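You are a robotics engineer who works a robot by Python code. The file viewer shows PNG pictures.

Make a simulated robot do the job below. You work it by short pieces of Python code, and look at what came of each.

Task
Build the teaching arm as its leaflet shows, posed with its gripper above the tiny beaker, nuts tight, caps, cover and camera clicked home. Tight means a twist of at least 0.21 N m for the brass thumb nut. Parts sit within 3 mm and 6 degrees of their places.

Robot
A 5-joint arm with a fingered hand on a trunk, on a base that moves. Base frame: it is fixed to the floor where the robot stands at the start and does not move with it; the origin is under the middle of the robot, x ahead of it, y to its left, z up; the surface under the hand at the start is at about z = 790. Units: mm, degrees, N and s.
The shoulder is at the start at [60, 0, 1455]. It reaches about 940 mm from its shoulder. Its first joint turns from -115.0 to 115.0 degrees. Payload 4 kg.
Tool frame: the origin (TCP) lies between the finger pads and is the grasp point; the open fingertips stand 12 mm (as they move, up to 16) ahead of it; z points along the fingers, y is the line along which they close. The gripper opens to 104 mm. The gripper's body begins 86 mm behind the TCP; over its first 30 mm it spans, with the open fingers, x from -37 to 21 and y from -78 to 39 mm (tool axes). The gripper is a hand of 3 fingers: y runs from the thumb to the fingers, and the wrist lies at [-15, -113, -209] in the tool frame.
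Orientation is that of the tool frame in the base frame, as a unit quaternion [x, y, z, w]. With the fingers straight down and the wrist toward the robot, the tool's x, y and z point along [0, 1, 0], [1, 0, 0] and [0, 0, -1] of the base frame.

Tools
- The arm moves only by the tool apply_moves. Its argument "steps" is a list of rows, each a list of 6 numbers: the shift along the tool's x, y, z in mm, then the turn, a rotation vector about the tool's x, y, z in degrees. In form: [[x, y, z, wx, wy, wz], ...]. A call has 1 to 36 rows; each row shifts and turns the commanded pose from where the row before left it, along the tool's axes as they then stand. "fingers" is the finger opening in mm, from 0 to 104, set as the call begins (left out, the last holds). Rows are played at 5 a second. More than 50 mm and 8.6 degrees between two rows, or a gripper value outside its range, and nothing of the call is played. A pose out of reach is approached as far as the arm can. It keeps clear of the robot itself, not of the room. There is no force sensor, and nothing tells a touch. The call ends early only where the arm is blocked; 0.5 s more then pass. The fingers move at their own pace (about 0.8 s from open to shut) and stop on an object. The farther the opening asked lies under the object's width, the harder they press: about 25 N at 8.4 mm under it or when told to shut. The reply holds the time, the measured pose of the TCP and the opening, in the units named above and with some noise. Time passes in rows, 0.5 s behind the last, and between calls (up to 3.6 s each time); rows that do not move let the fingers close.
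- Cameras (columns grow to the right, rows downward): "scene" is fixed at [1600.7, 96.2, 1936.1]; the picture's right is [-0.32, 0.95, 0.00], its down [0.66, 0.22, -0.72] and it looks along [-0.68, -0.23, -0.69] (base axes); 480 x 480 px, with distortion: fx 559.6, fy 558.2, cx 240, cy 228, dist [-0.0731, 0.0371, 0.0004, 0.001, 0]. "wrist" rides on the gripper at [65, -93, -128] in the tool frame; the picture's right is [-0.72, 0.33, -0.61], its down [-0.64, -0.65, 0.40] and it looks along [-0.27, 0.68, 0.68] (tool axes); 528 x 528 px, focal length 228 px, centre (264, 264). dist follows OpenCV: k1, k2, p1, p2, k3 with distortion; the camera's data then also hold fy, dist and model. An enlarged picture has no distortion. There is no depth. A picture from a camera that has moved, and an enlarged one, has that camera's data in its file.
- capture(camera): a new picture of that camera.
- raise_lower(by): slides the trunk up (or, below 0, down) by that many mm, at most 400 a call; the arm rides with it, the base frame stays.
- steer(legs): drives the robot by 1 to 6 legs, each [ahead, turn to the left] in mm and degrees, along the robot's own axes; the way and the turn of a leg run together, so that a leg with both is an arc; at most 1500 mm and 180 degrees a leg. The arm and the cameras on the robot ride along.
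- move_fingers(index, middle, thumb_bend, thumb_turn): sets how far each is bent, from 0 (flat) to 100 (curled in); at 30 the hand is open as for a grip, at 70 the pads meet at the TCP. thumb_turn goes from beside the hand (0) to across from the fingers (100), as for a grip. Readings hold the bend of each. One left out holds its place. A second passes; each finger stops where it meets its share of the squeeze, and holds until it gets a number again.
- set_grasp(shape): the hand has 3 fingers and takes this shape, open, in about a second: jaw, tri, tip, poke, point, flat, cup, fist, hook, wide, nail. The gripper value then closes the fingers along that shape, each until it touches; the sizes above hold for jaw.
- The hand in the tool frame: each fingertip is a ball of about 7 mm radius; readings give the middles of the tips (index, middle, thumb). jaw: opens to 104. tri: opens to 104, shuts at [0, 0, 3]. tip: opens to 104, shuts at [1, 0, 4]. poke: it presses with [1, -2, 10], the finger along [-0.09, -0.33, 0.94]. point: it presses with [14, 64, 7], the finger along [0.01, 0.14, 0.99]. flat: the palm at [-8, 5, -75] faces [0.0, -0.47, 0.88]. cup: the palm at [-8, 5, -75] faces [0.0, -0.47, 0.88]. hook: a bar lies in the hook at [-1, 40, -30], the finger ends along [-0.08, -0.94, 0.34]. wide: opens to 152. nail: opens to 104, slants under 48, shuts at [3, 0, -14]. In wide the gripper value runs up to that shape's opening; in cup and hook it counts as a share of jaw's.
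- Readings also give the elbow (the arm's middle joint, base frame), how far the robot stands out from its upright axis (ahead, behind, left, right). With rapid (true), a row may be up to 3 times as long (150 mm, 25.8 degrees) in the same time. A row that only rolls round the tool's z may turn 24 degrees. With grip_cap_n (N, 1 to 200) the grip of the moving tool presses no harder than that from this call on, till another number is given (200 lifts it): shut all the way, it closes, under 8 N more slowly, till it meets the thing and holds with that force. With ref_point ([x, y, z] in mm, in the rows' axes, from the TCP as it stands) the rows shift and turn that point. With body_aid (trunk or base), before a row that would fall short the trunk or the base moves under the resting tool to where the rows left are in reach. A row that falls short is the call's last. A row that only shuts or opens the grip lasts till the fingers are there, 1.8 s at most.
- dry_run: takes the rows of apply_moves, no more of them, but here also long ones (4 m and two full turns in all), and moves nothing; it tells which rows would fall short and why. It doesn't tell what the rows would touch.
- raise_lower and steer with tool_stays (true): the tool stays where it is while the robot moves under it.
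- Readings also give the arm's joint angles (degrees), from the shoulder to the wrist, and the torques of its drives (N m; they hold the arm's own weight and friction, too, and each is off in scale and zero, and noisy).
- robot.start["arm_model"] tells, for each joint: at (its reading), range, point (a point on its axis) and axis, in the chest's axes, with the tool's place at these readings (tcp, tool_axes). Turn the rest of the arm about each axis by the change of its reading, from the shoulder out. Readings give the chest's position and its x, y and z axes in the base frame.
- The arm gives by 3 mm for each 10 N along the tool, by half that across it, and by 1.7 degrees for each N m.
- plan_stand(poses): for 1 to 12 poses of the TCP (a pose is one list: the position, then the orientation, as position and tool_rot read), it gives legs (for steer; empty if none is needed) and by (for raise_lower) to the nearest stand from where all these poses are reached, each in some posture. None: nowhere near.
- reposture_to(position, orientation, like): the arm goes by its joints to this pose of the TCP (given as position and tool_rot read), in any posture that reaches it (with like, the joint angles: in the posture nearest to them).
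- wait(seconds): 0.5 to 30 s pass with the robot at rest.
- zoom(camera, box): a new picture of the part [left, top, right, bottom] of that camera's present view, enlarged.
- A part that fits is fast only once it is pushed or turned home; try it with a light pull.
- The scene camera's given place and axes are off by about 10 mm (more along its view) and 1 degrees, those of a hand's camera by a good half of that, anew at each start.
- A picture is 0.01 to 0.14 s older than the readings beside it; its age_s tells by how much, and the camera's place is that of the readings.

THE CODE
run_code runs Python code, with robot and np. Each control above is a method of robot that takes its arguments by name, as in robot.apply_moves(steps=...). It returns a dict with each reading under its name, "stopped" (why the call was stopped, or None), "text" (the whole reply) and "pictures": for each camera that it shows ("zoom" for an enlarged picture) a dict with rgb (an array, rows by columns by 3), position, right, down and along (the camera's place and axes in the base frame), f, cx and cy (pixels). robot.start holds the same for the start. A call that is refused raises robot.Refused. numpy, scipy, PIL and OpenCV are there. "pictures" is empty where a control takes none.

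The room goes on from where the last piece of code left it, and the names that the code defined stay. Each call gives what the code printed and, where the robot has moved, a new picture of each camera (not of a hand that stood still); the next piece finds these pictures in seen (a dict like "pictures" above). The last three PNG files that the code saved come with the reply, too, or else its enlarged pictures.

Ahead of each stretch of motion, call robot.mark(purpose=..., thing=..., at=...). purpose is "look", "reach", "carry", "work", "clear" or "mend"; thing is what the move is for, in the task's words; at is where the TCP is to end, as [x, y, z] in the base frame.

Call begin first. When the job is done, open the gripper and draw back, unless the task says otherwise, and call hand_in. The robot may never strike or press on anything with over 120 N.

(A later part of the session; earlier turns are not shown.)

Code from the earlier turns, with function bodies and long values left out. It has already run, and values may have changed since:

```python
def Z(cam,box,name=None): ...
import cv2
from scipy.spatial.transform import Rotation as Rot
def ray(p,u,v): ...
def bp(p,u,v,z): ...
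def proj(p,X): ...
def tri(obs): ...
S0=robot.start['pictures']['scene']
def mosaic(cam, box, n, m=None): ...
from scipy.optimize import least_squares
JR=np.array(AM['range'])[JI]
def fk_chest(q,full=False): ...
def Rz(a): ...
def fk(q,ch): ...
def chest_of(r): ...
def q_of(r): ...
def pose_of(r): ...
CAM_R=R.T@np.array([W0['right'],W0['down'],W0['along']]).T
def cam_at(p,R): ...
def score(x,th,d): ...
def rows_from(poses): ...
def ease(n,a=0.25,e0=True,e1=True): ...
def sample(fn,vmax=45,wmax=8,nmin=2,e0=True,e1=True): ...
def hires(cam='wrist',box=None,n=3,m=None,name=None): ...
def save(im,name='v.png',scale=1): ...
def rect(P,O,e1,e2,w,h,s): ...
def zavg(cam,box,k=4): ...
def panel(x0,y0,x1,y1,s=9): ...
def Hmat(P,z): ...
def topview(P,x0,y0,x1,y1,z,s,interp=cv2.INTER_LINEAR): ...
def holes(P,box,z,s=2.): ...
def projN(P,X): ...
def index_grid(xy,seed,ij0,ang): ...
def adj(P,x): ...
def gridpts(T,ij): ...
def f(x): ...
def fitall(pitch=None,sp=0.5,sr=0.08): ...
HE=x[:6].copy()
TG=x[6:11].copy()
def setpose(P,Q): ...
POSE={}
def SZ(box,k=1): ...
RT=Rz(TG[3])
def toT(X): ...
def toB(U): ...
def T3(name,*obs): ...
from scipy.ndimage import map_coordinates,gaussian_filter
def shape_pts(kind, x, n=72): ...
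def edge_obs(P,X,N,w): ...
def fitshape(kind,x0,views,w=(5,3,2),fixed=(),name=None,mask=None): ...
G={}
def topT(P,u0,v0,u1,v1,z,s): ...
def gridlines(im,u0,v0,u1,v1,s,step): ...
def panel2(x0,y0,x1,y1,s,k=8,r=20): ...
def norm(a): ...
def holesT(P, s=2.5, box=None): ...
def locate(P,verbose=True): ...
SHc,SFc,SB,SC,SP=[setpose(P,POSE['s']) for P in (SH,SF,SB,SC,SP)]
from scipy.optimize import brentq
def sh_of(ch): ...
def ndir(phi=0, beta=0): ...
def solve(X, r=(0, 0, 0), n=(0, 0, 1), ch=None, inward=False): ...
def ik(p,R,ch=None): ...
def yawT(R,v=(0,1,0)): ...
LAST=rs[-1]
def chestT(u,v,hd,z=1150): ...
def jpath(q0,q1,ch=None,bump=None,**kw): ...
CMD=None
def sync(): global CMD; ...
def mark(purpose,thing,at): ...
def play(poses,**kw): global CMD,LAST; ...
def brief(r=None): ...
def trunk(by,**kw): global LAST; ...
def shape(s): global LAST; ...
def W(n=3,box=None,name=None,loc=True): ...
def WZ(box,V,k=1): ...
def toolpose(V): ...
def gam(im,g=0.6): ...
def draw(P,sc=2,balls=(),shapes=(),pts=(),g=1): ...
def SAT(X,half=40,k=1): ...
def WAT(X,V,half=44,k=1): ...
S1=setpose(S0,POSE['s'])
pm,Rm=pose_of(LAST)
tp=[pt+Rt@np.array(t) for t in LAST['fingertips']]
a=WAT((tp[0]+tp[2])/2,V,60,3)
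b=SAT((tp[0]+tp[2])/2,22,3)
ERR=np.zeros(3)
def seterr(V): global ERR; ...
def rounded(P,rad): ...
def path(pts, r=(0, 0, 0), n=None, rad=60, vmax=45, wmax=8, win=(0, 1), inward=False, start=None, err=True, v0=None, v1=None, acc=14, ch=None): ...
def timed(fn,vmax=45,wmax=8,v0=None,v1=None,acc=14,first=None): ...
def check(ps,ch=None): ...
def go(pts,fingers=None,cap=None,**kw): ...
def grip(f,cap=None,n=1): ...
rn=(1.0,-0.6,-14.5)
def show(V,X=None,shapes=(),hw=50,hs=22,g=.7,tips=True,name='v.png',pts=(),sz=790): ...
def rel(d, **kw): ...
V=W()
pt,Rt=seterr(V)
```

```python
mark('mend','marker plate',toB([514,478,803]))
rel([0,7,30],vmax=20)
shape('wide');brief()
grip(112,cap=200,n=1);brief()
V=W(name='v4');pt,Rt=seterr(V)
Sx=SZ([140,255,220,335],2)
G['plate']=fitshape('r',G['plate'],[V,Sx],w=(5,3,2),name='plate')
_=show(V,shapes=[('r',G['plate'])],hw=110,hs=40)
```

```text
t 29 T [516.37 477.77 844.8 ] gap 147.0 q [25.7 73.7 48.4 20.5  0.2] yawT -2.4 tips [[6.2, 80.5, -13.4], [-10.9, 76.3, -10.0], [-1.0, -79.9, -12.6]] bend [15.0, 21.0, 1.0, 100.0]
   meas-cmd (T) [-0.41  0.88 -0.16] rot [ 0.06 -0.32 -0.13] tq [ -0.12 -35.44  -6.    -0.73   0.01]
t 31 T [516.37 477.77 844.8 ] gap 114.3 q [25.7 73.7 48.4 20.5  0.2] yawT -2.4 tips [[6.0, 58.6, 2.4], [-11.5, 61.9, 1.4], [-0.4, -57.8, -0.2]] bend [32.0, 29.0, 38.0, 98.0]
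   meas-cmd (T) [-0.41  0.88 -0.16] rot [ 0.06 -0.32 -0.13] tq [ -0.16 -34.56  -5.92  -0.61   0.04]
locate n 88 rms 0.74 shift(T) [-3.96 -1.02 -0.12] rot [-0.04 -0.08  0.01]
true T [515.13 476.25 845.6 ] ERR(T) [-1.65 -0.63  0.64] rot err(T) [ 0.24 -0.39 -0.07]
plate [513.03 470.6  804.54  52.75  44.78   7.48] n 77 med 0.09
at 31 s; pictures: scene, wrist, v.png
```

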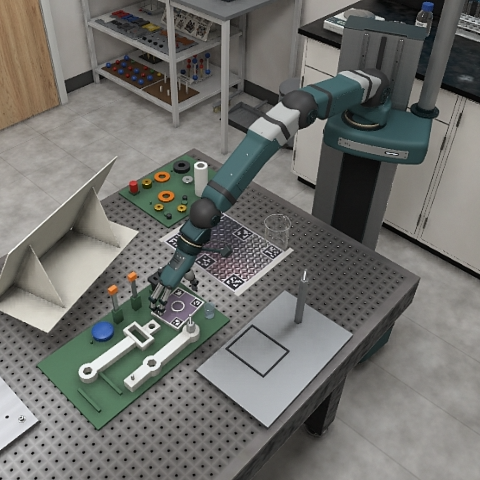

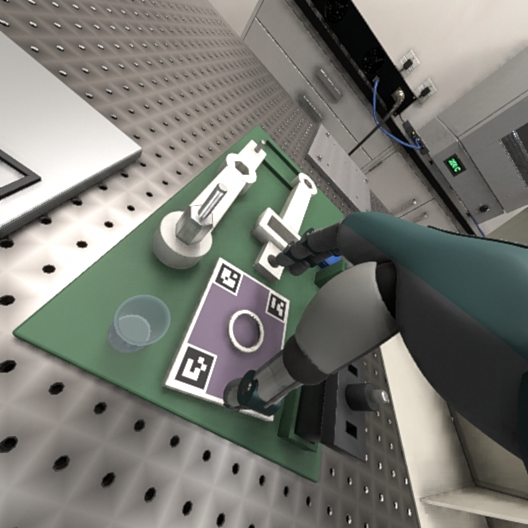

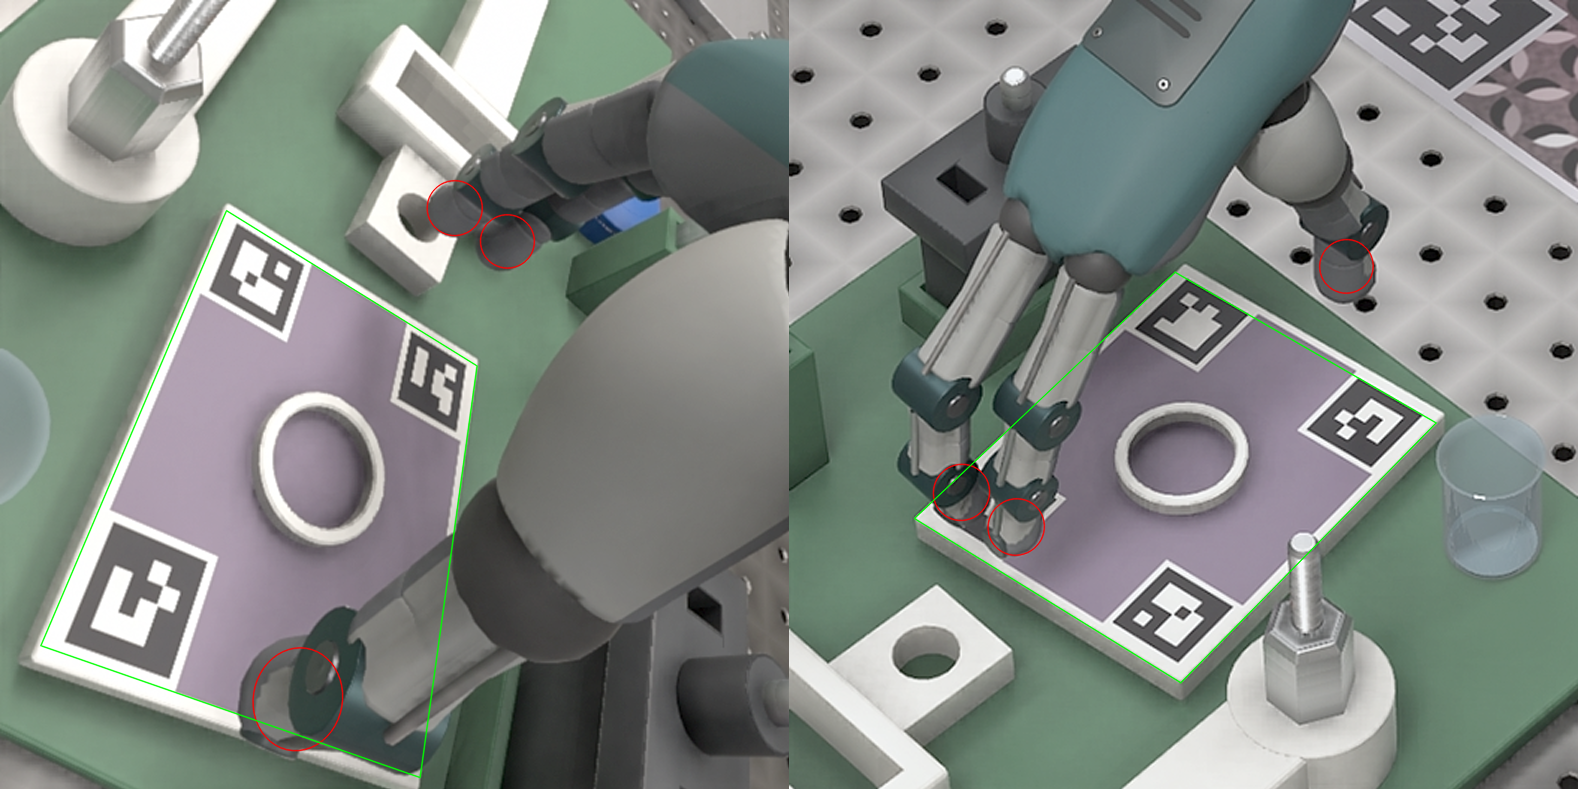

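```python
p0=np.array([514.2,470.83,806.42]);MK=[]
for a,b in ((1,1),(-1,1),(-1,-1),(1,-1)):
    c=p0+Rz(6.99)@[a*40.3,b*30.3,0]
    x=fitshape('r',[*c,11,11,6.99],[SP],w=(3,2),fixed=(2,5));print(Rz(-6.99)@(x[:3]-p0),x[3:]);MK.append(np.r_[(Rz(-6.99)@(x[:3]-p0)),x[3:5],0])
def model(*items,n=40):
    X=[];N=[]
    for k,x in items:
        a,b=shape_pts(k,np.array(x,float),n);X.append(a);N.append(np.cross([0,0,1],b))
    return np.vstack(X),np.vstack(N)   # points, tangents
def edge_obs2(P,X,Tn,w,thr=5):
    uv=projN(P,X);tan=projN(P,X+Tn*0.1)-uv;tan/=np.linalg.norm(tan,axis=1)[:,None]+1e-12;nr=np.c_[tan[:,1],-tan[:,0]]
    if 'sm' not in P: P['sm']=gaussian_filter(P['rgb'].astype(np.float32),(0.8,0.8,0))
    t=np.arange(-w-.5,w+.51,0.25);S=uv[:,None,:]+nr[:,None,:]*t[None,:,None]
    I=np.stack([map_coordinates(P['sm'][...,c],[S[...,1]-.5,S[...,0]-.5],order=1,mode='nearest') for c in range(3)],-1)
    Gd=np.linalg.norm(I[:,4:]-I[:,:-4],axis=2);tt=t[2:-2];k=Gd.argmax(1);H,Wd=P['rgb'].shape[:2]
    ok=(k>0)&(k<len(tt)-1)&(Gd.max(1)>thr)&(uv[:,0]>w)&(uv[:,1]>w)&(uv[:,0]<Wd-w)&(uv[:,1]<H-w)
    return uv+nr*tt[k][:,None],nr,ok
def fitbody(M,c0,R0,views,w=(2.0,1.0,0.6),sig=(5,5,5,4,4,4),name='',thr=5,vis=None):
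    # rigid fit in the table frame; w in mm; sig: prior (mm, deg)
    X,Tn=M;x=np.zeros(6);sig=np.array(sig,float)
    def tf(x):
        R=Rot.from_rotvec(np.radians(x[3:])).as_matrix()@R0;return c0+x[:3],R
    for ww in w:
        c,R=tf(x);Xw=toB(c+X@R.T);Tw=Tn@R.T@RT.T;E=[]
        for P in views:
            sc=P['f']/((toB(c)-P['position'])@P['along']);e,n,ok=edge_obs2(P,Xw,Tw,max(2,np.round(ww*sc)),thr)
            if vis is not None: ok&=vis(P,Xw)
            E.append((e,n,ok,sc))
        def f(x):
            c,R=tf(x);Xw=toB(c+X@R.T)
            return np.concatenate([(((projN(P,Xw)-e)*n).sum(1))[ok]/sc/0.15 for P,(e,n,ok,sc) in zip(views,E)]+[x/sig])
        o=least_squares(f,x,loss='cauchy');x=o.x
    c,R=tf(x);r=np.abs(o.fun[:-6])*0.15
    print(name,'c',c,'yaw %.2f'%np.degrees(np.arctan2(R[1,0],R[0,0])),'tilt(u,v) of its z',np.degrees(R[:2,2]),'inl',int((r<0.25).sum()),'/',len(X)*len(views),'med %.2f'%np.median(r))
    return c,R
MPL=model(*[('r',m) for m in MK])
Sx=SZ([140,255,220,335],2)
cpl,Rpl=fitbody(MPL,p0,Rz(7),[Sx],sig=(5,5,.01,.01,.01,4),name='plate(scene)')
fitbody(MPL,cpl,Rpl,[V],sig=(5,5,.01,.01,.01,4),name='plate(wrist)')
grip(125);brief()
```

```text
[39.15 29.34  0.  ] [11.04 10.9   6.99]
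[-39.74  29.34   0.  ] [11.12 10.88  6.99]
[-39.76 -29.8    0.  ] [10.98 10.8   6.99]
[ 39.11 -29.82   0.  ] [11.04 10.79  6.99]
plate(scene) c [512.13 471.59 806.42] yaw 7.42 tilt(u,v) of its z [ 0. -0.] inl 131 / 160 med 0.01
plate(wrist) c [512.33 471.93 806.42] yaw 7.43 tilt(u,v) of its z [ 0. -0.] inl 122 / 160 med 0.07
t 32 T [516.37 477.77 844.8 ] gap 123.9 q [25.7 73.7 48.4 20.5  0.2] yawT -2.4 tips [[6.2, 70.0, -2.6], [-11.6, 69.9, -2.8], [0.1, -70.2, -3.2]] bend [25.0, 24.0, 0.0, 100.0]
   meas-cmd (T) [-0.41  0.88 -0.16] rot [ 0.06 -0.32 -0.13] tq [ -0.31 -34.89  -5.97  -0.62   0.  ]
at 32 s; pictures: scene, wrist, 259_zoom.png, 260_zoom.png
```

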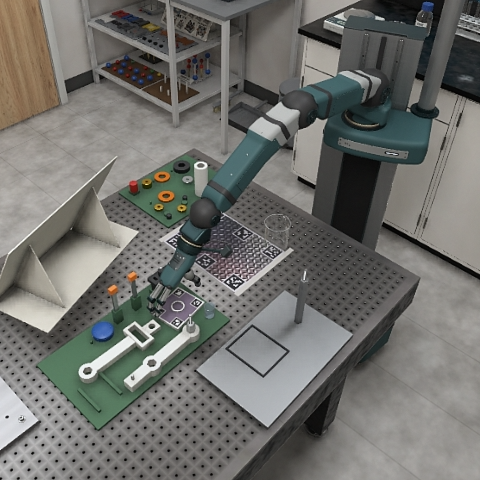

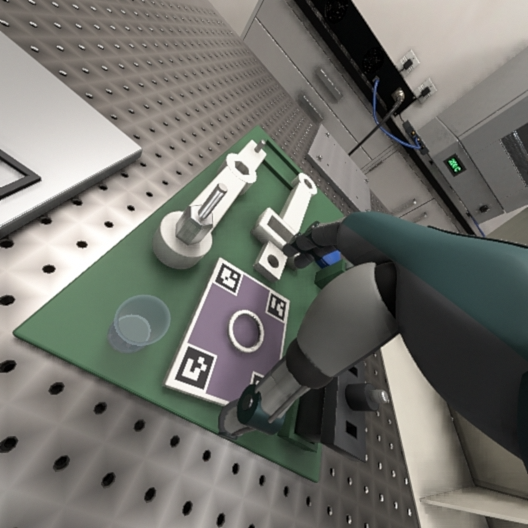

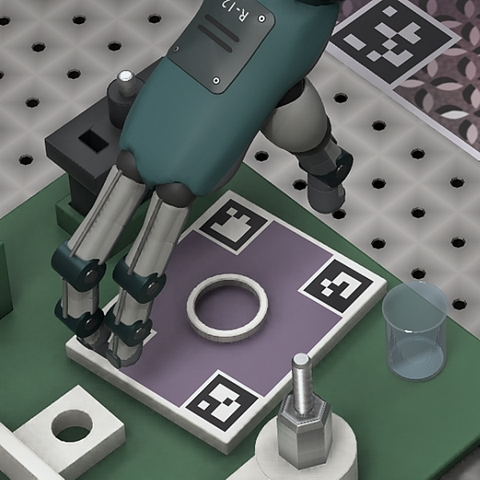

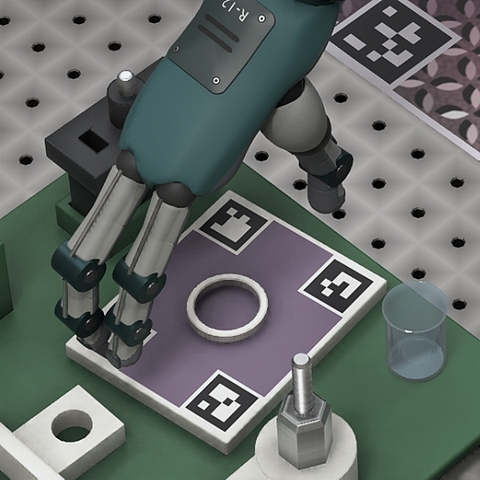

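```python
go([[509.7,477,835],[509.7,477,820]],n=(0,0,1),fingers=117,vmax=10,rad=8);brief()
V=W();pt,Rt=seterr(V);LAST=robot.wait(seconds=0.5);brief()
for t in LAST['fingertips']: print(toT(pt+Rt@np.array(t)))
_=show(V,X=[576,472,812],hw=44,hs=22)
```

```text
t 33 T [511.36 479.52 818.9 ] gap 115.4 q [25.6 75.6 49.1 17.9  0.3] yawT -2.4 tips [[6.0, 64.5, -0.9], [-11.1, 65.3, 0.4], [-1.0, -66.1, -2.3]] bend [27.0, 27.0, 14.0, 97.0]
   meas-cmd (T) [ 0.01  1.89 -0.46] rot [ 0.15 -0.38 -0.17] tq [ -0.58 -34.12  -5.47  -0.51  -0.05]
locate n 67 rms 0.70 shift(T) [-2.76 -1.14  0.55] rot [ 0.02 -0.11 -0.05]
true T [509.56 478.35 819.94] ERR(T) [-1.79  0.71  0.58] rot err(T) [ 0.28 -0.4  -0.05]
t 33 T [511.31 479.39 818.7 ] gap 115.4 q [25.6 75.6 49.1 17.9  0.3] yawT -2.4 tips [[6.0, 64.5, -0.9], [-11.1, 65.3, 0.4], [-1.0, -66.1, -2.3]] bend [27.0, 27.0, 14.0, 97.0]
   meas-cmd (T) [-0.04  1.76 -0.66] rot [ 0.15 -0.38 -0.17] tq [ -0.51 -35.14  -5.74  -0.63  -0.01]
[574.25 481.72 821.31]
[574.36 464.61 819.93]
[443.46 480.02 821.8 ]
at 33 s; pictures: scene, wrist, v.png
```

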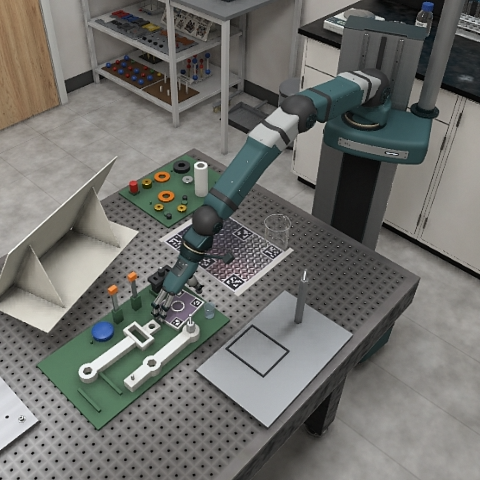

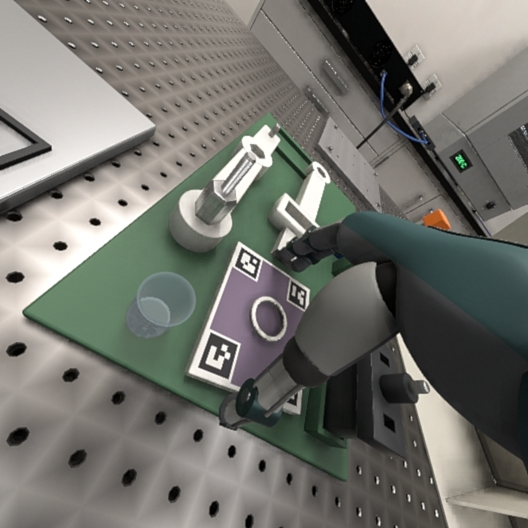

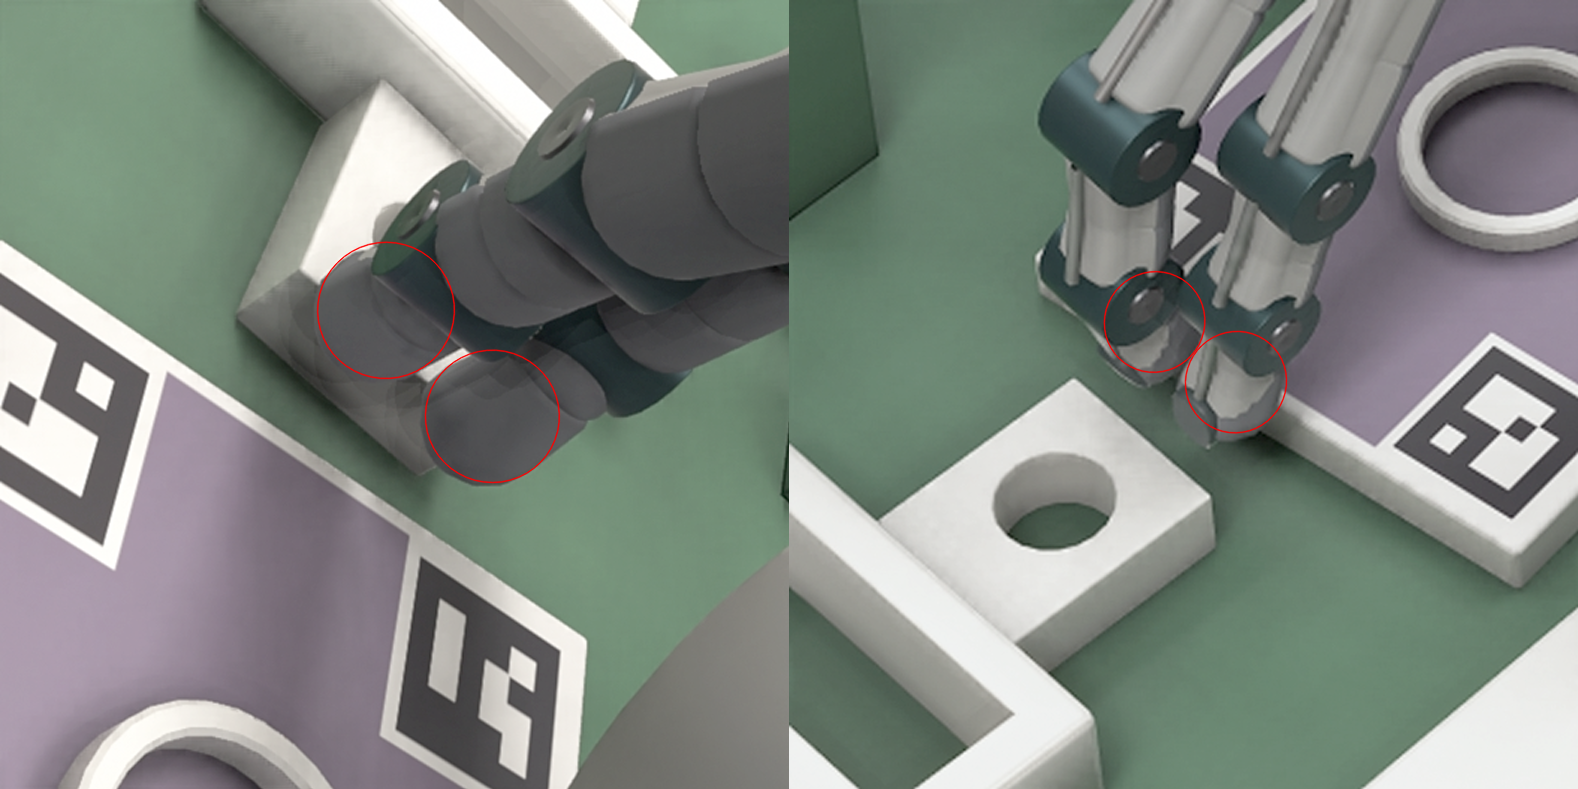

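```python
ims=[]
for i in range(4):
    LAST=robot.wait(seconds=0.5);print(LAST['clock'],LAST['fingertips'],LAST['finger_gap'])
    a=WAT(toB([576,472,812]),V,30);ims.append(gam(a['rgb'],.7)[60:460,100:500])
save(np.hstack(ims))
```

```text
33.7 [[6.0, 64.5, -0.9], [-11.1, 65.3, 0.4], [-1.0, -66.1, -2.3]] 115.4
34.2 [[6.0, 64.5, -0.9], [-11.1, 65.3, 0.4], [-1.0, -66.1, -2.3]] 115.4
34.8 [[6.0, 64.5, -0.9], [-11.1, 65.3, 0.4], [-1.0, -66.1, -2.3]] 115.4
35.3 [[6.0, 64.5, -0.9], [-11.1, 65.3, 0.4], [-1.0, -66.1, -2.3]] 115.4
at 35 s; pictures: scene, wrist, v.png
```

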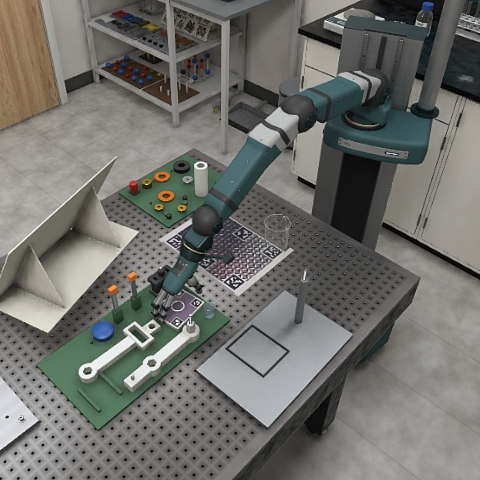

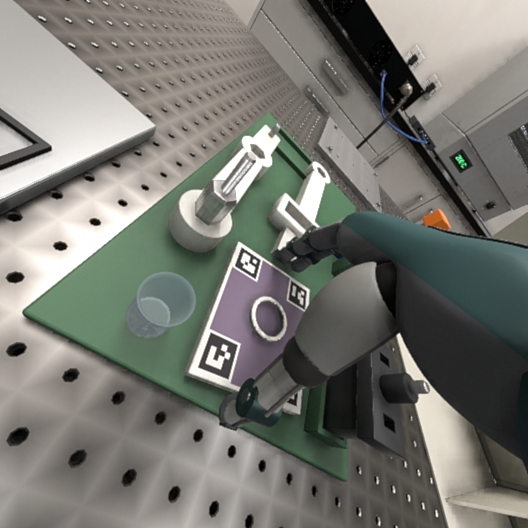

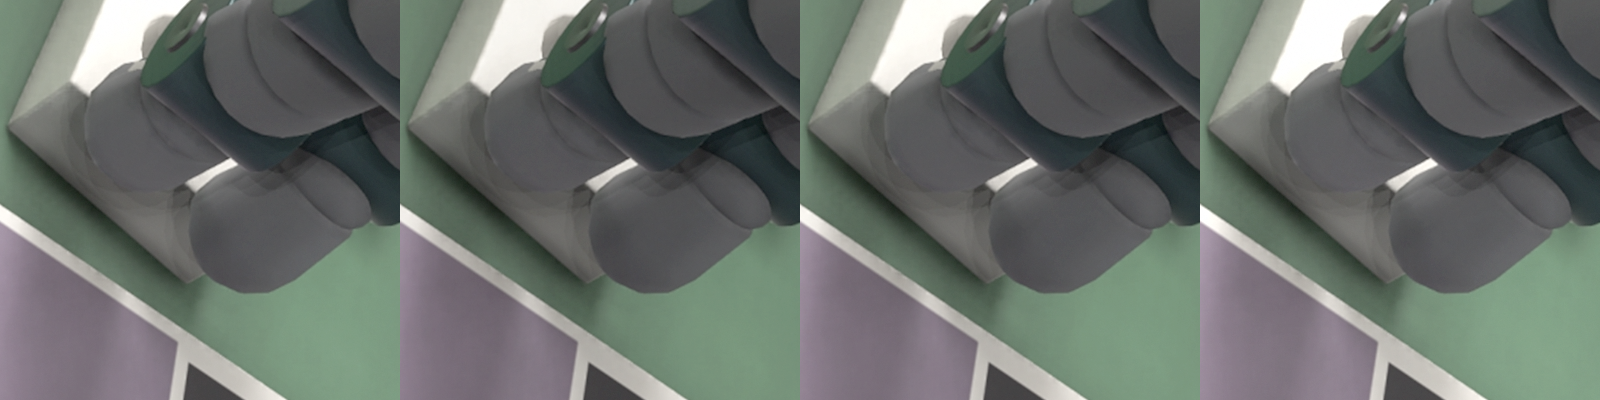

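```python
go([[511.3,477.6,815],[511.3,477.6,804.6]],n=(0,0,1),vmax=6,rad=4,v1=3);brief()
V=W();pt,Rt=seterr(V)
for t in LAST['fingertips']: print(toT(pt+Rt@np.array(t)))
Sx=SZ([140,255,220,335],2);cpl,Rpl=fitbody(MPL,cpl,Rpl,[Sx],sig=(5,5,.01,.01,.01,4),name='plate(scene)')
_=show(V,X=[514,472,806],hw=120,hs=40)
```

```text
t 36 T [513.09 477.55 805.4 ] gap 115.4 q [25.7 77.9 46.9 17.7  0.2] yawT -2.4 tips [[6.0, 64.5, -0.9], [-11.1, 65.3, 0.4], [-1.0, -66.1, -2.3]] bend [27.0, 27.0, 14.0, 97.0]
   meas-cmd (T) [-0.    0.66  1.38] rot [ 0.09 -0.48 -0.12] tq [ -0.16 -32.14  -4.95  -0.35  -0.06]
locate n 56 rms 0.87 shift(T) [-2.29 -0.97  0.06] rot [ 0.02 -0.16 -0.04]
true T [511.21 476.5  806.22] ERR(T) [-1.88 -0.39  2.2 ] rot err(T) [ 0.19 -0.51 -0.04]
[575.9  479.83 807.71]
[576.   462.72 806.35]
[445.11 478.22 807.94]
plate(scene) c [512.12 471.59 806.42] yaw 7.39 tilt(u,v) of its z [-0. -0.] inl 107 / 160 med 0.01
at 36 s; pictures: scene, wrist, v.png
```

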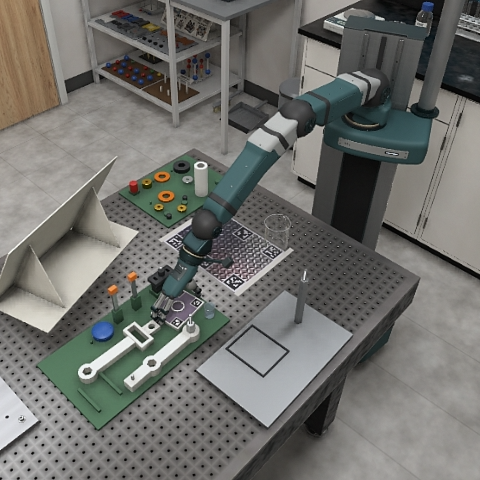

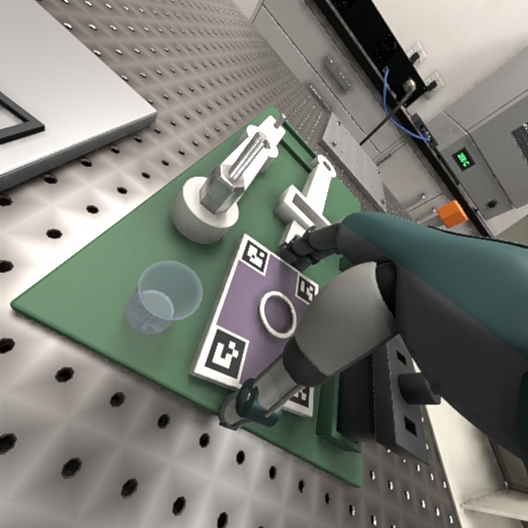

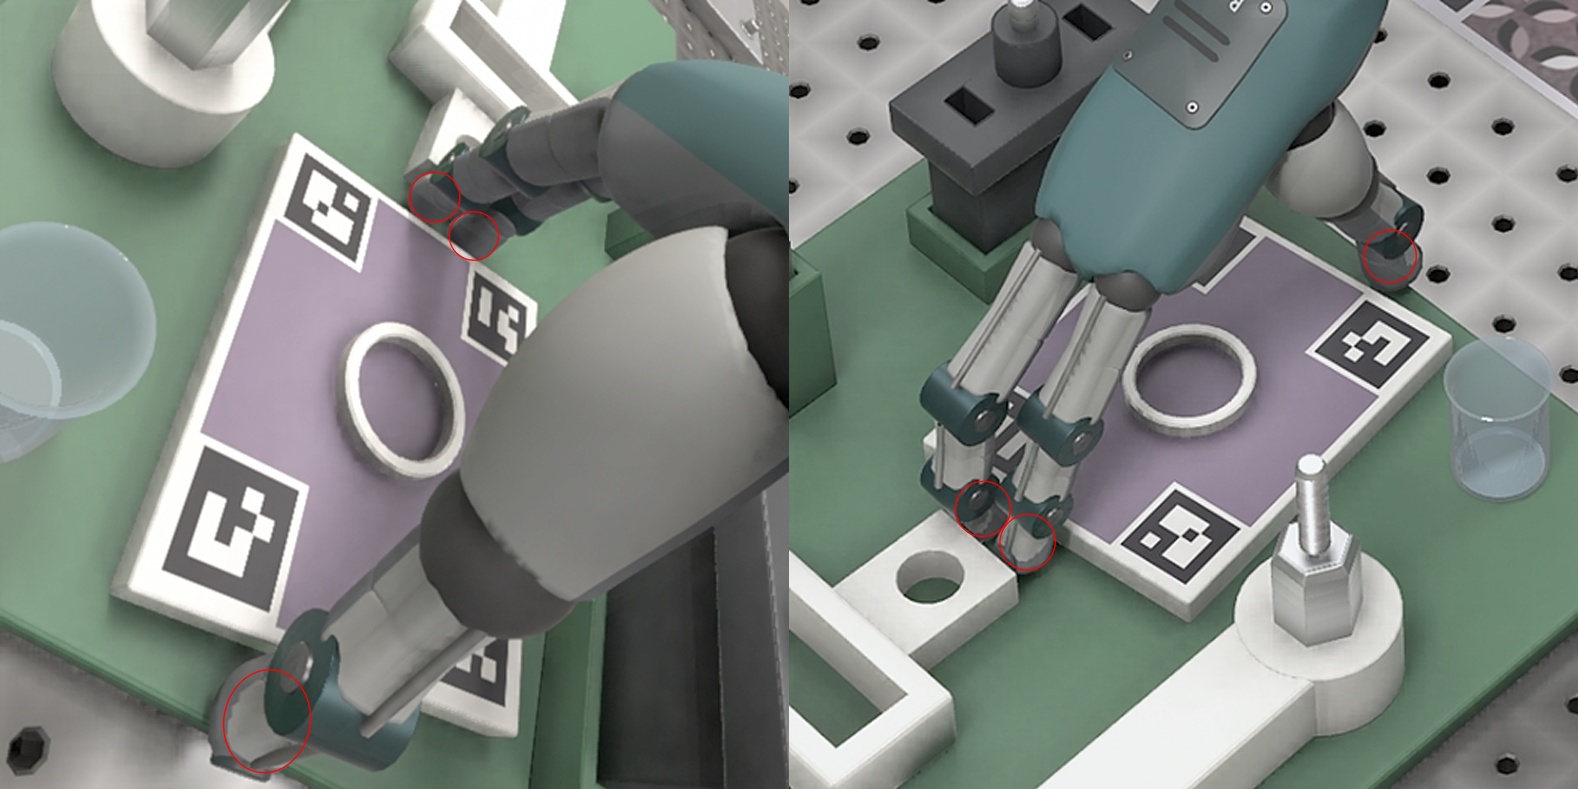

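```python
grip(90,cap=15,n=3);brief()
Sx=SZ([140,255,220,335],1);cpl,Rpl=fitbody(MPL,cpl,Rpl,[Sx],w=(5,2,1,.6),sig=(5,5,.01,.01,.01,6),name='plate(scene)')
mark('carry','marker plate',toB([469,708,810]))
rel([0,0,14],vmax=6);brief()
V=W();pt,Rt=seterr(V);Sx=SZ([140,255,220,335],1)
cpl,Rpl=fitbody(MPL,cpl+[0,0,12],Rpl,[Sx,V],w=(4,2,1,.6),name='plate')
_=show(V,X=[514,472,816],hw=120,hs=40,pts=toB(cpl+MPL[0][::5]@Rpl.T))
```

```text
t 37 T [513.7  479.66 805.8 ] gap 108.1 q [25.7 77.8 47.1 17.5  0.1] yawT -2.3 tips [[6.4, 60.0, 2.4], [-10.4, 62.4, 2.0], [-0.6, -61.1, 0.3]] bend [30.0, 28.0, 34.0, 97.0]
   meas-cmd (T) [0.61 2.77 1.78] rot [ 0.12 -0.64 -0.02] tq [ -0.42 -29.99  -4.36  -0.17   0.03]
plate(scene) c [512.28 471.57 806.42] yaw 7.25 tilt(u,v) of its z [-0. -0.] inl 112 / 160 med 0.00
t 38 T [512.25 477.73 817.7 ] gap 107.6 q [25.7 76.2 48.3 18.2  0.2] yawT -2.3 tips [[6.4, 60.0, 2.4], [-10.4, 62.4, 2.0], [-0.6, -61.1, 0.3]] bend [30.0, 28.0, 34.0, 97.0]
   meas-cmd (T) [-0.84  0.84 -0.32] rot [ 0.06 -0.32 -0.03] tq [ -0.5  -35.68  -6.26  -0.7   -0.03]
locate n 64 rms 1.06 shift(T) [-3.07 -0.45  1.04] rot [-0.02 -0.07 -0.11]
true T [510.87 476.51 818.36] ERR(T) [-2.22 -0.38  0.35] rot err(T) [ 0.21 -0.37 -0.07]
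plate c [512.45 472.38 816.64] yaw 6.58 tilt(u,v) of its z [0.15 0.12] inl 227 / 320 med 0.11
at 38 s; pictures: scene, wrist, v.png
```

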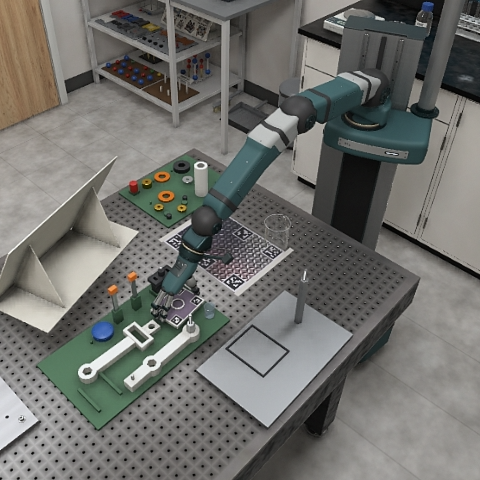

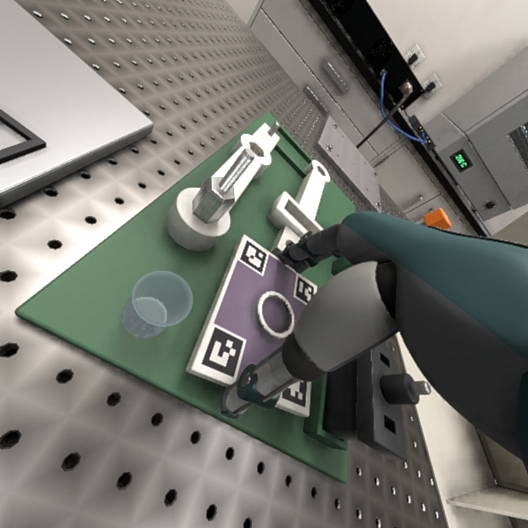

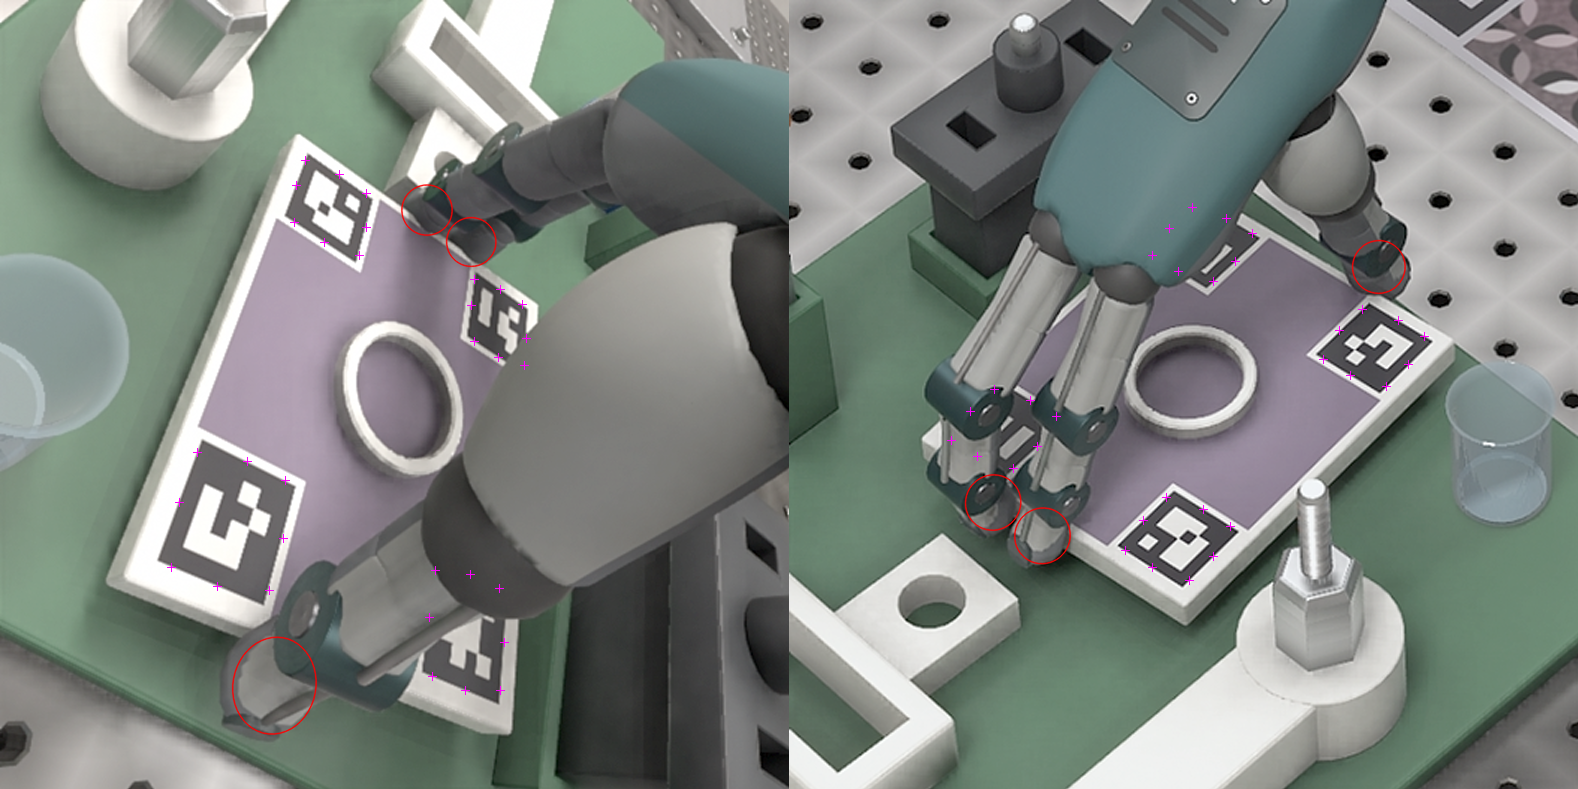

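```python
for i in range(3):
    LAST=robot.wait(seconds=3)
    Vw=setpose(hires('wrist',box=[150,200,350,400],n=1),V);Sx=SZ([140,255,220,335],1)
    cpl,Rpl=fitbody(MPL,cpl,Rpl,[Sx,Vw],w=(1,.6),name='plate');print(LAST['finger_gap'],LAST['position'])
save(draw(Sx,1))
```

```text
plate c [512.09 472.18 816.64] yaw 6.95 tilt(u,v) of its z [0.29 0.99] inl 218 / 320 med 0.09
107.7 [757.8, -318.7, 817.6]
plate c [511.2  472.14 816.5 ] yaw 7.12 tilt(u,v) of its z [-0.45 -1.09] inl 220 / 320 med 0.10
107.9 [757.7, -318.7, 817.6]
plate c [511.4  472.38 816.94] yaw 6.79 tilt(u,v) of its z [ 0.01 -1.29] inl 220 / 320 med 0.11
101.7 [757.8, -318.7, 817.6]
at 47 s; pictures: scene, wrist, v.png
```

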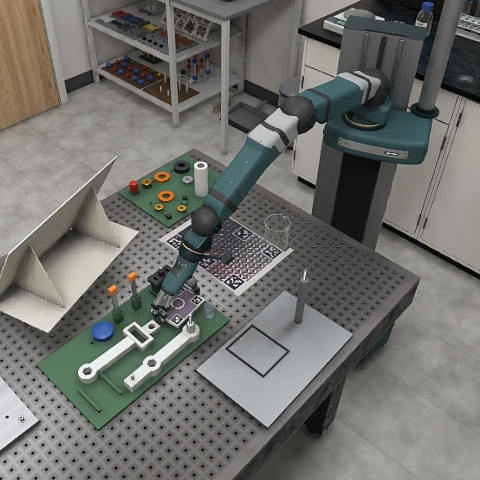

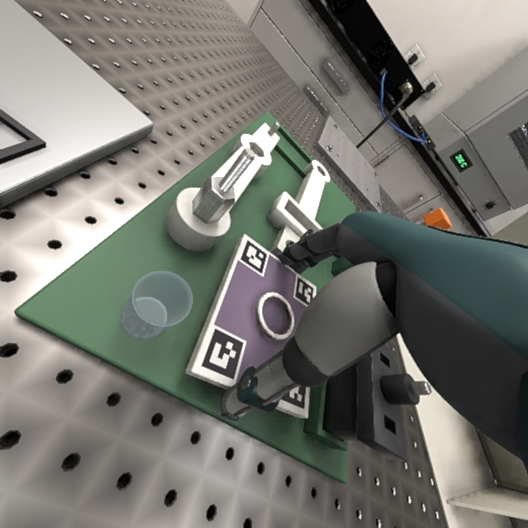

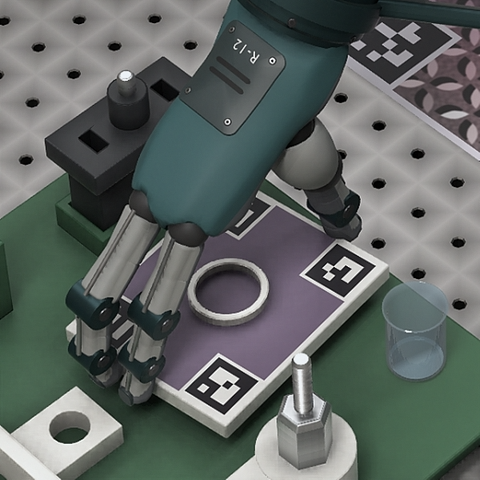

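```python
brief()
for i in range(4):
    LAST=robot.wait(seconds=0.7);print(LAST['finger_gap'],LAST['fingertips'],LAST['bend'])
    Vw=setpose(hires('wrist',box=[150,200,350,400],n=1),V);Sx=SZ([140,255,220,335],1)
    cpl,Rpl=fitbody(MPL,cpl,Rpl,[Sx,Vw],w=(1,.6),name='plate')
_=show(V,X=[573,472,816],hw=30,hs=14,name='p1.png',tips=False);_=show(V,X=[452,478,816],hw=40,hs=14,name='p2.png',tips=False)
```

```text
t 47 T [512.47 477.71 817.6 ] gap 101.7 q [25.7 76.2 48.2 18.2  0.2] yawT -2.3 tips [[6.1, 59.0, 2.0], [-10.5, 62.2, 2.1], [0.2, -62.2, 0.3]] bend [32.0, 29.0, 34.0, 97.0]
   meas-cmd (T) [-0.62  0.83 -0.42] rot [ 0.06 -0.32 -0.03] tq [ -0.39 -35.86  -6.48  -0.68   0.05]
101.7 [[6.1, 59.0, 2.0], [-10.5, 62.2, 2.1], [0.2, -62.2, 0.3]] [32.0, 29.0, 34.0, 97.0]
plate c [511.39 472.39 816.95] yaw 6.78 tilt(u,v) of its z [ 0.01 -1.27] inl 216 / 320 med 0.11
101.7 [[6.1, 59.0, 2.0], [-10.5, 62.2, 2.1], [0.2, -62.2, 0.3]] [32.0, 29.0, 34.0, 97.0]
plate c [511.38 472.4  816.95] yaw 6.78 tilt(u,v) of its z [-0.   -1.23] inl 217 / 320 med 0.10
101.7 [[6.1, 59.0, 2.0], [-10.5, 62.2, 2.1], [0.2, -62.2, 0.3]] [32.0, 29.0, 34.0, 97.0]
plate c [511.38 472.38 816.94] yaw 6.78 tilt(u,v) of its z [-0.   -1.25] inl 218 / 320 med 0.10
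101.7 [[6.1, 59.0, 2.0], [-10.5, 62.2, 2.1], [0.2, -62.2, 0.3]] [32.0, 29.0, 34.0, 97.0]
plate c [511.4  472.37 816.94] yaw 6.77 tilt(u,v) of its z [ 0.01 -1.27] inl 214 / 320 med 0.11
at 50 s; pictures: scene, wrist, p1.png, p2.png
```

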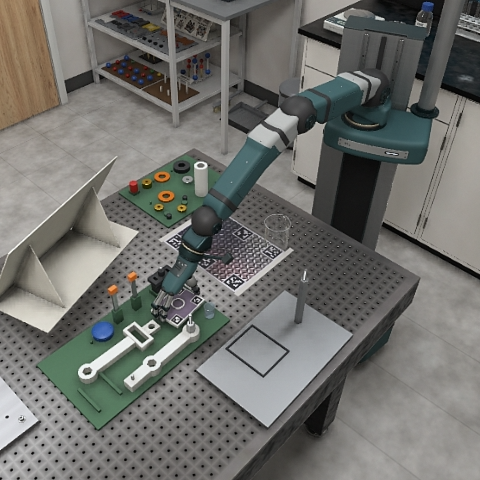

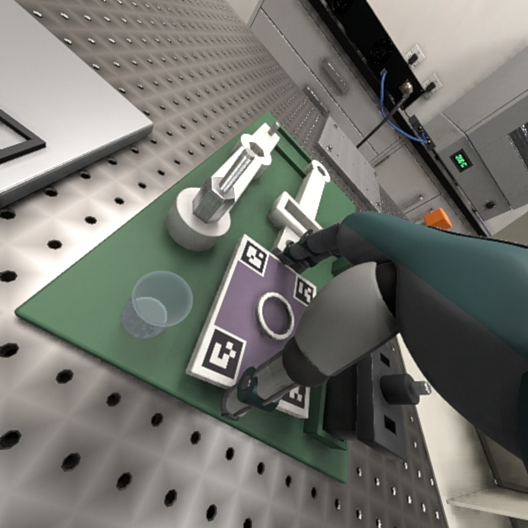

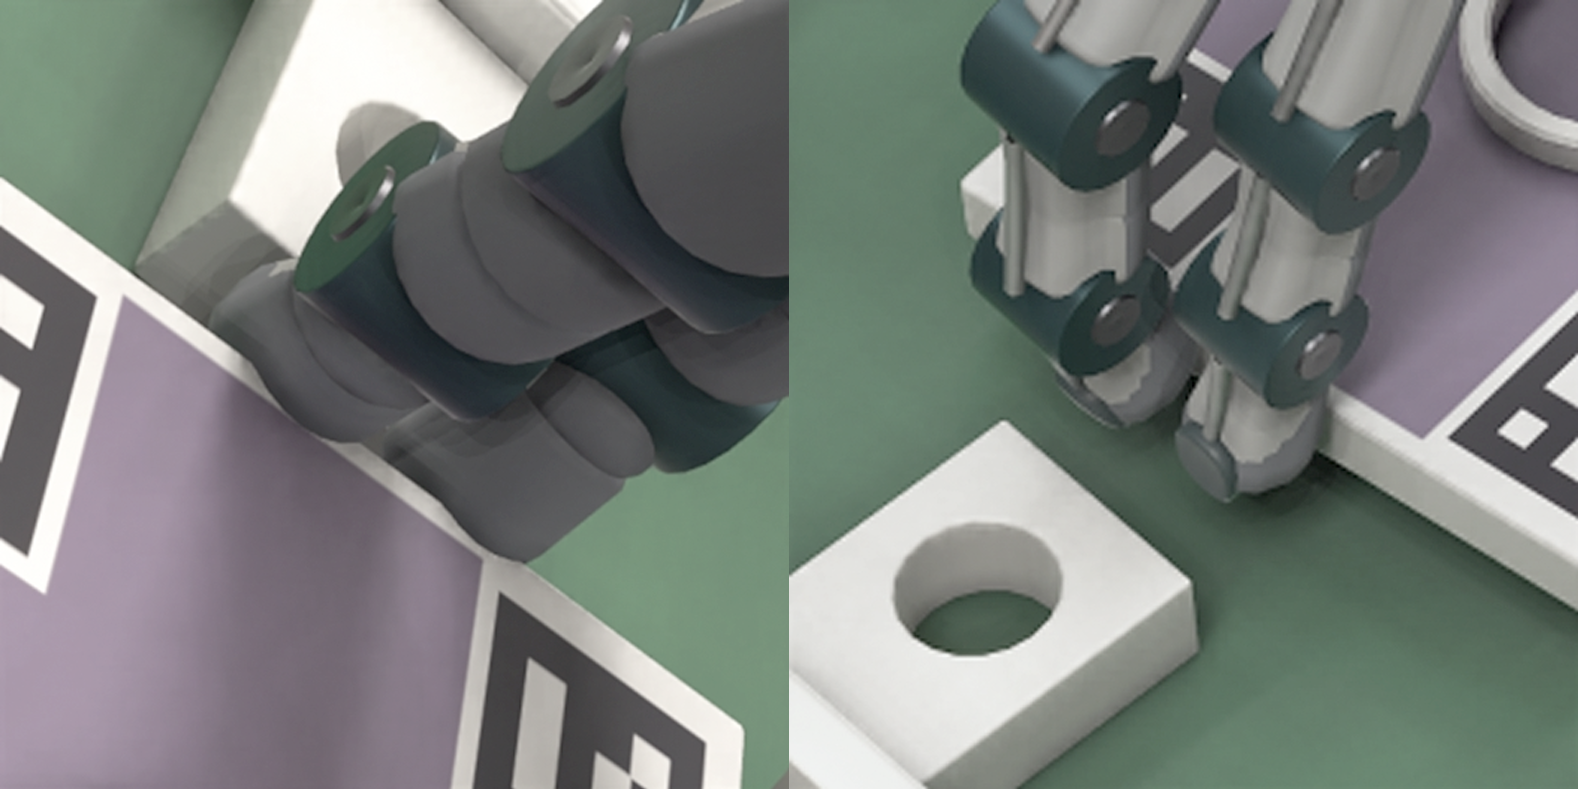

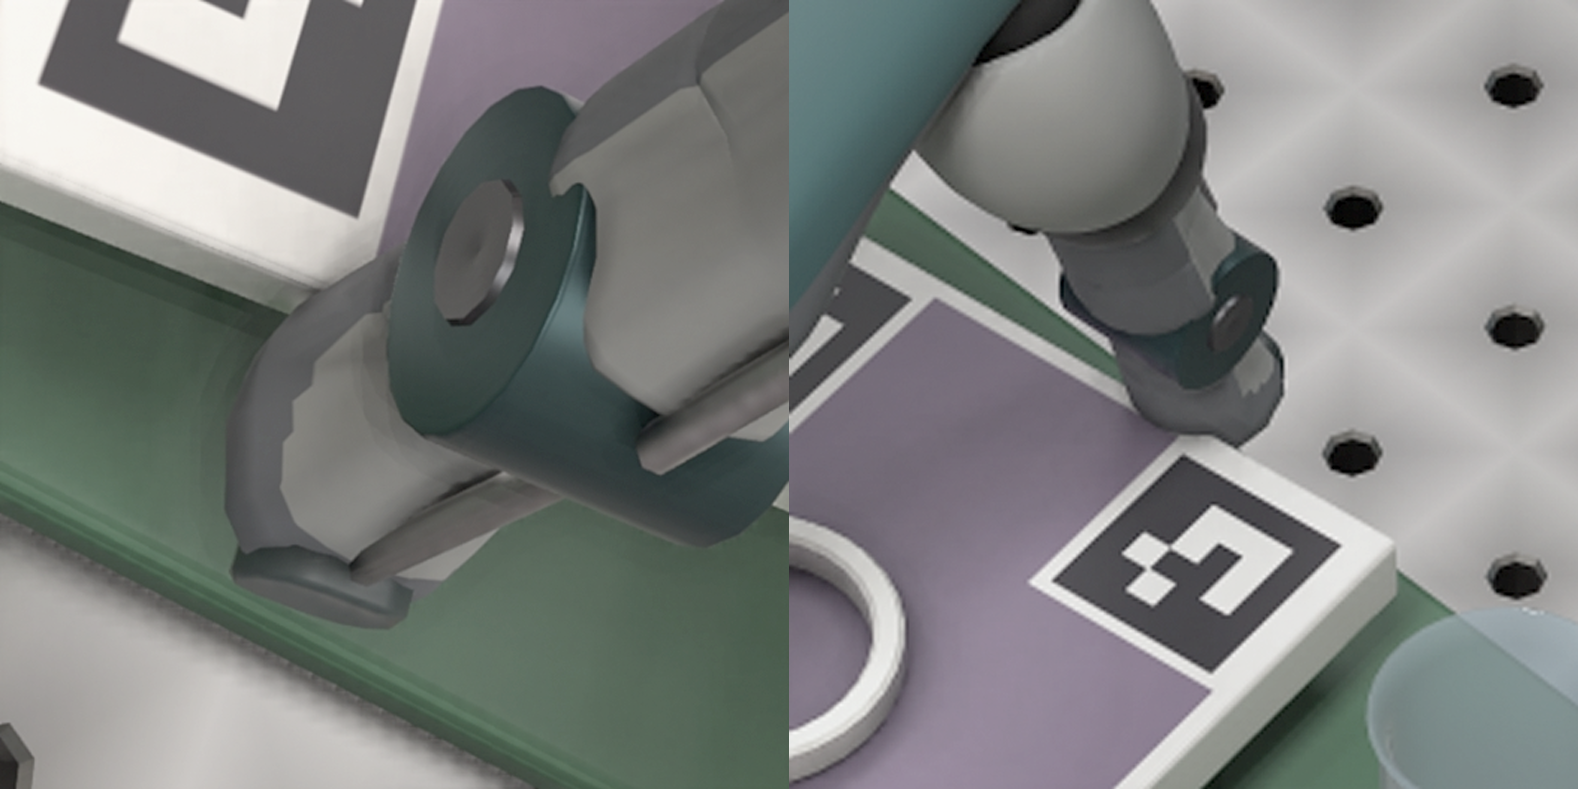

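```python
def inhand(V,c,R):
    pt,Rt=toolpose(V);return Rt.T@(toB(c)-pt),Rt.T@RT@R
rP,RP=inhand(V,cpl,Rpl);print(rP,RP[:,2])
def objyaw(R,RO): return yawT(R@RO,(1,0,0))
def standfor(X,r,RO,yaw,v=None,u=None,hd=0,inward=False,lo=-400,hi=1200):
    def f(t):
        ch=chestT(t if u is None else u,v if u is None else t,hd);p,R=solve(toB(X),r,-RO[:,2],ch,inward);return (objyaw(R,RO)-yaw+180)%360-180
    return brentq(f,lo,hi)
ub=standfor([469.1,708.1,812],rP,RP,-88.94,v=1170,lo=200,hi=800);print(ub)
chL=chestT(ub,1170,0);p,R=solve(toB([469.1,708.1,1065]),rP,-RP[:,2],chL);qL=ik(p,R,chL);print(qL,ik(*solve(toB([469.1,708.1,812]),rP,-RP[:,2],chL),chL))
pc,Rc=fk(qL,chest_of(LAST));Xc=toT(pc+Rc@rP);print(Xc)
X0=toT(CMD[0]+CMD[1]@rP)
ps=path([X0+[0,0,90],[380,440,1010],[120,280,1065],Xc],r=rP,n=-RP[:,2],rad=120,err=False,vmax=40,acc=8);check(ps)
r=play(ps);brief()
def drive(legs,**kw):
    global LAST
    LAST=robot.steer(legs=[[float(a),float(b)] for a,b in legs],**kw);sync();b=base();print('base',b,'stopped',LAST['stopped']);return b
def base():
    x,y,h=LAST['robot x, y, heading'];return np.r_[toT([x,y,0])[:2],h-TG[3]]
b=drive([[0,90-base()[2]],[350,0]]);brief()
save(Z('wrist',[0,0,300,300]),'v.png',1.5)
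```

```text
[-4.12  0.69  1.41] [-0.02  0.01 -1.  ]
475.99761656313785
[ 99.46   4.43 127.8   10.34  -1.73] [ 99.46  44.16 127.58 -29.17  -1.73]
[-132.79   42.14 1064.66]
rows 28 q range [25.71 -4.1  47.32  8.39 -1.72] [ 99.48  76.41 137.39  20.71  -0.  ] ok
t 56 T [-129.89   44.9  1062.6 ] gap 100.8 q [ 99.5   4.8 128.3   9.3  -1.8] yawT -74.7 tips [[6.1, 59.0, 2.0], [-10.5, 62.2, 2.1], [0.1, -60.8, 0.7]] bend [31.0, 29.0, 35.0, 97.0]
   meas-cmd (T) [-0.91  1.   -3.39] rot [-0.24 -0.01 -0.05] tq [  0.07 -14.58  -5.89  -0.77   0.  ]
base [-302.6   821.46   88.99] stopped None
t 62 T [ 158.36  810.69 1062.7 ] gap 92.2 q [ 99.6   4.7 128.3   9.4  -1.9] yawT -9.0 tips [[5.7, 48.3, 6.1], [-11.6, 51.7, 3.2], [0.0, -52.7, 2.9]] bend [36.0, 35.0, 36.0, 98.0]
   meas-cmd (T) [0. 0. 0.] rot [0. 0. 0.] tq [  0.12 -14.53  -5.42  -0.61  -0.03]
at 62 s; pictures: scene, wrist, v.png
```

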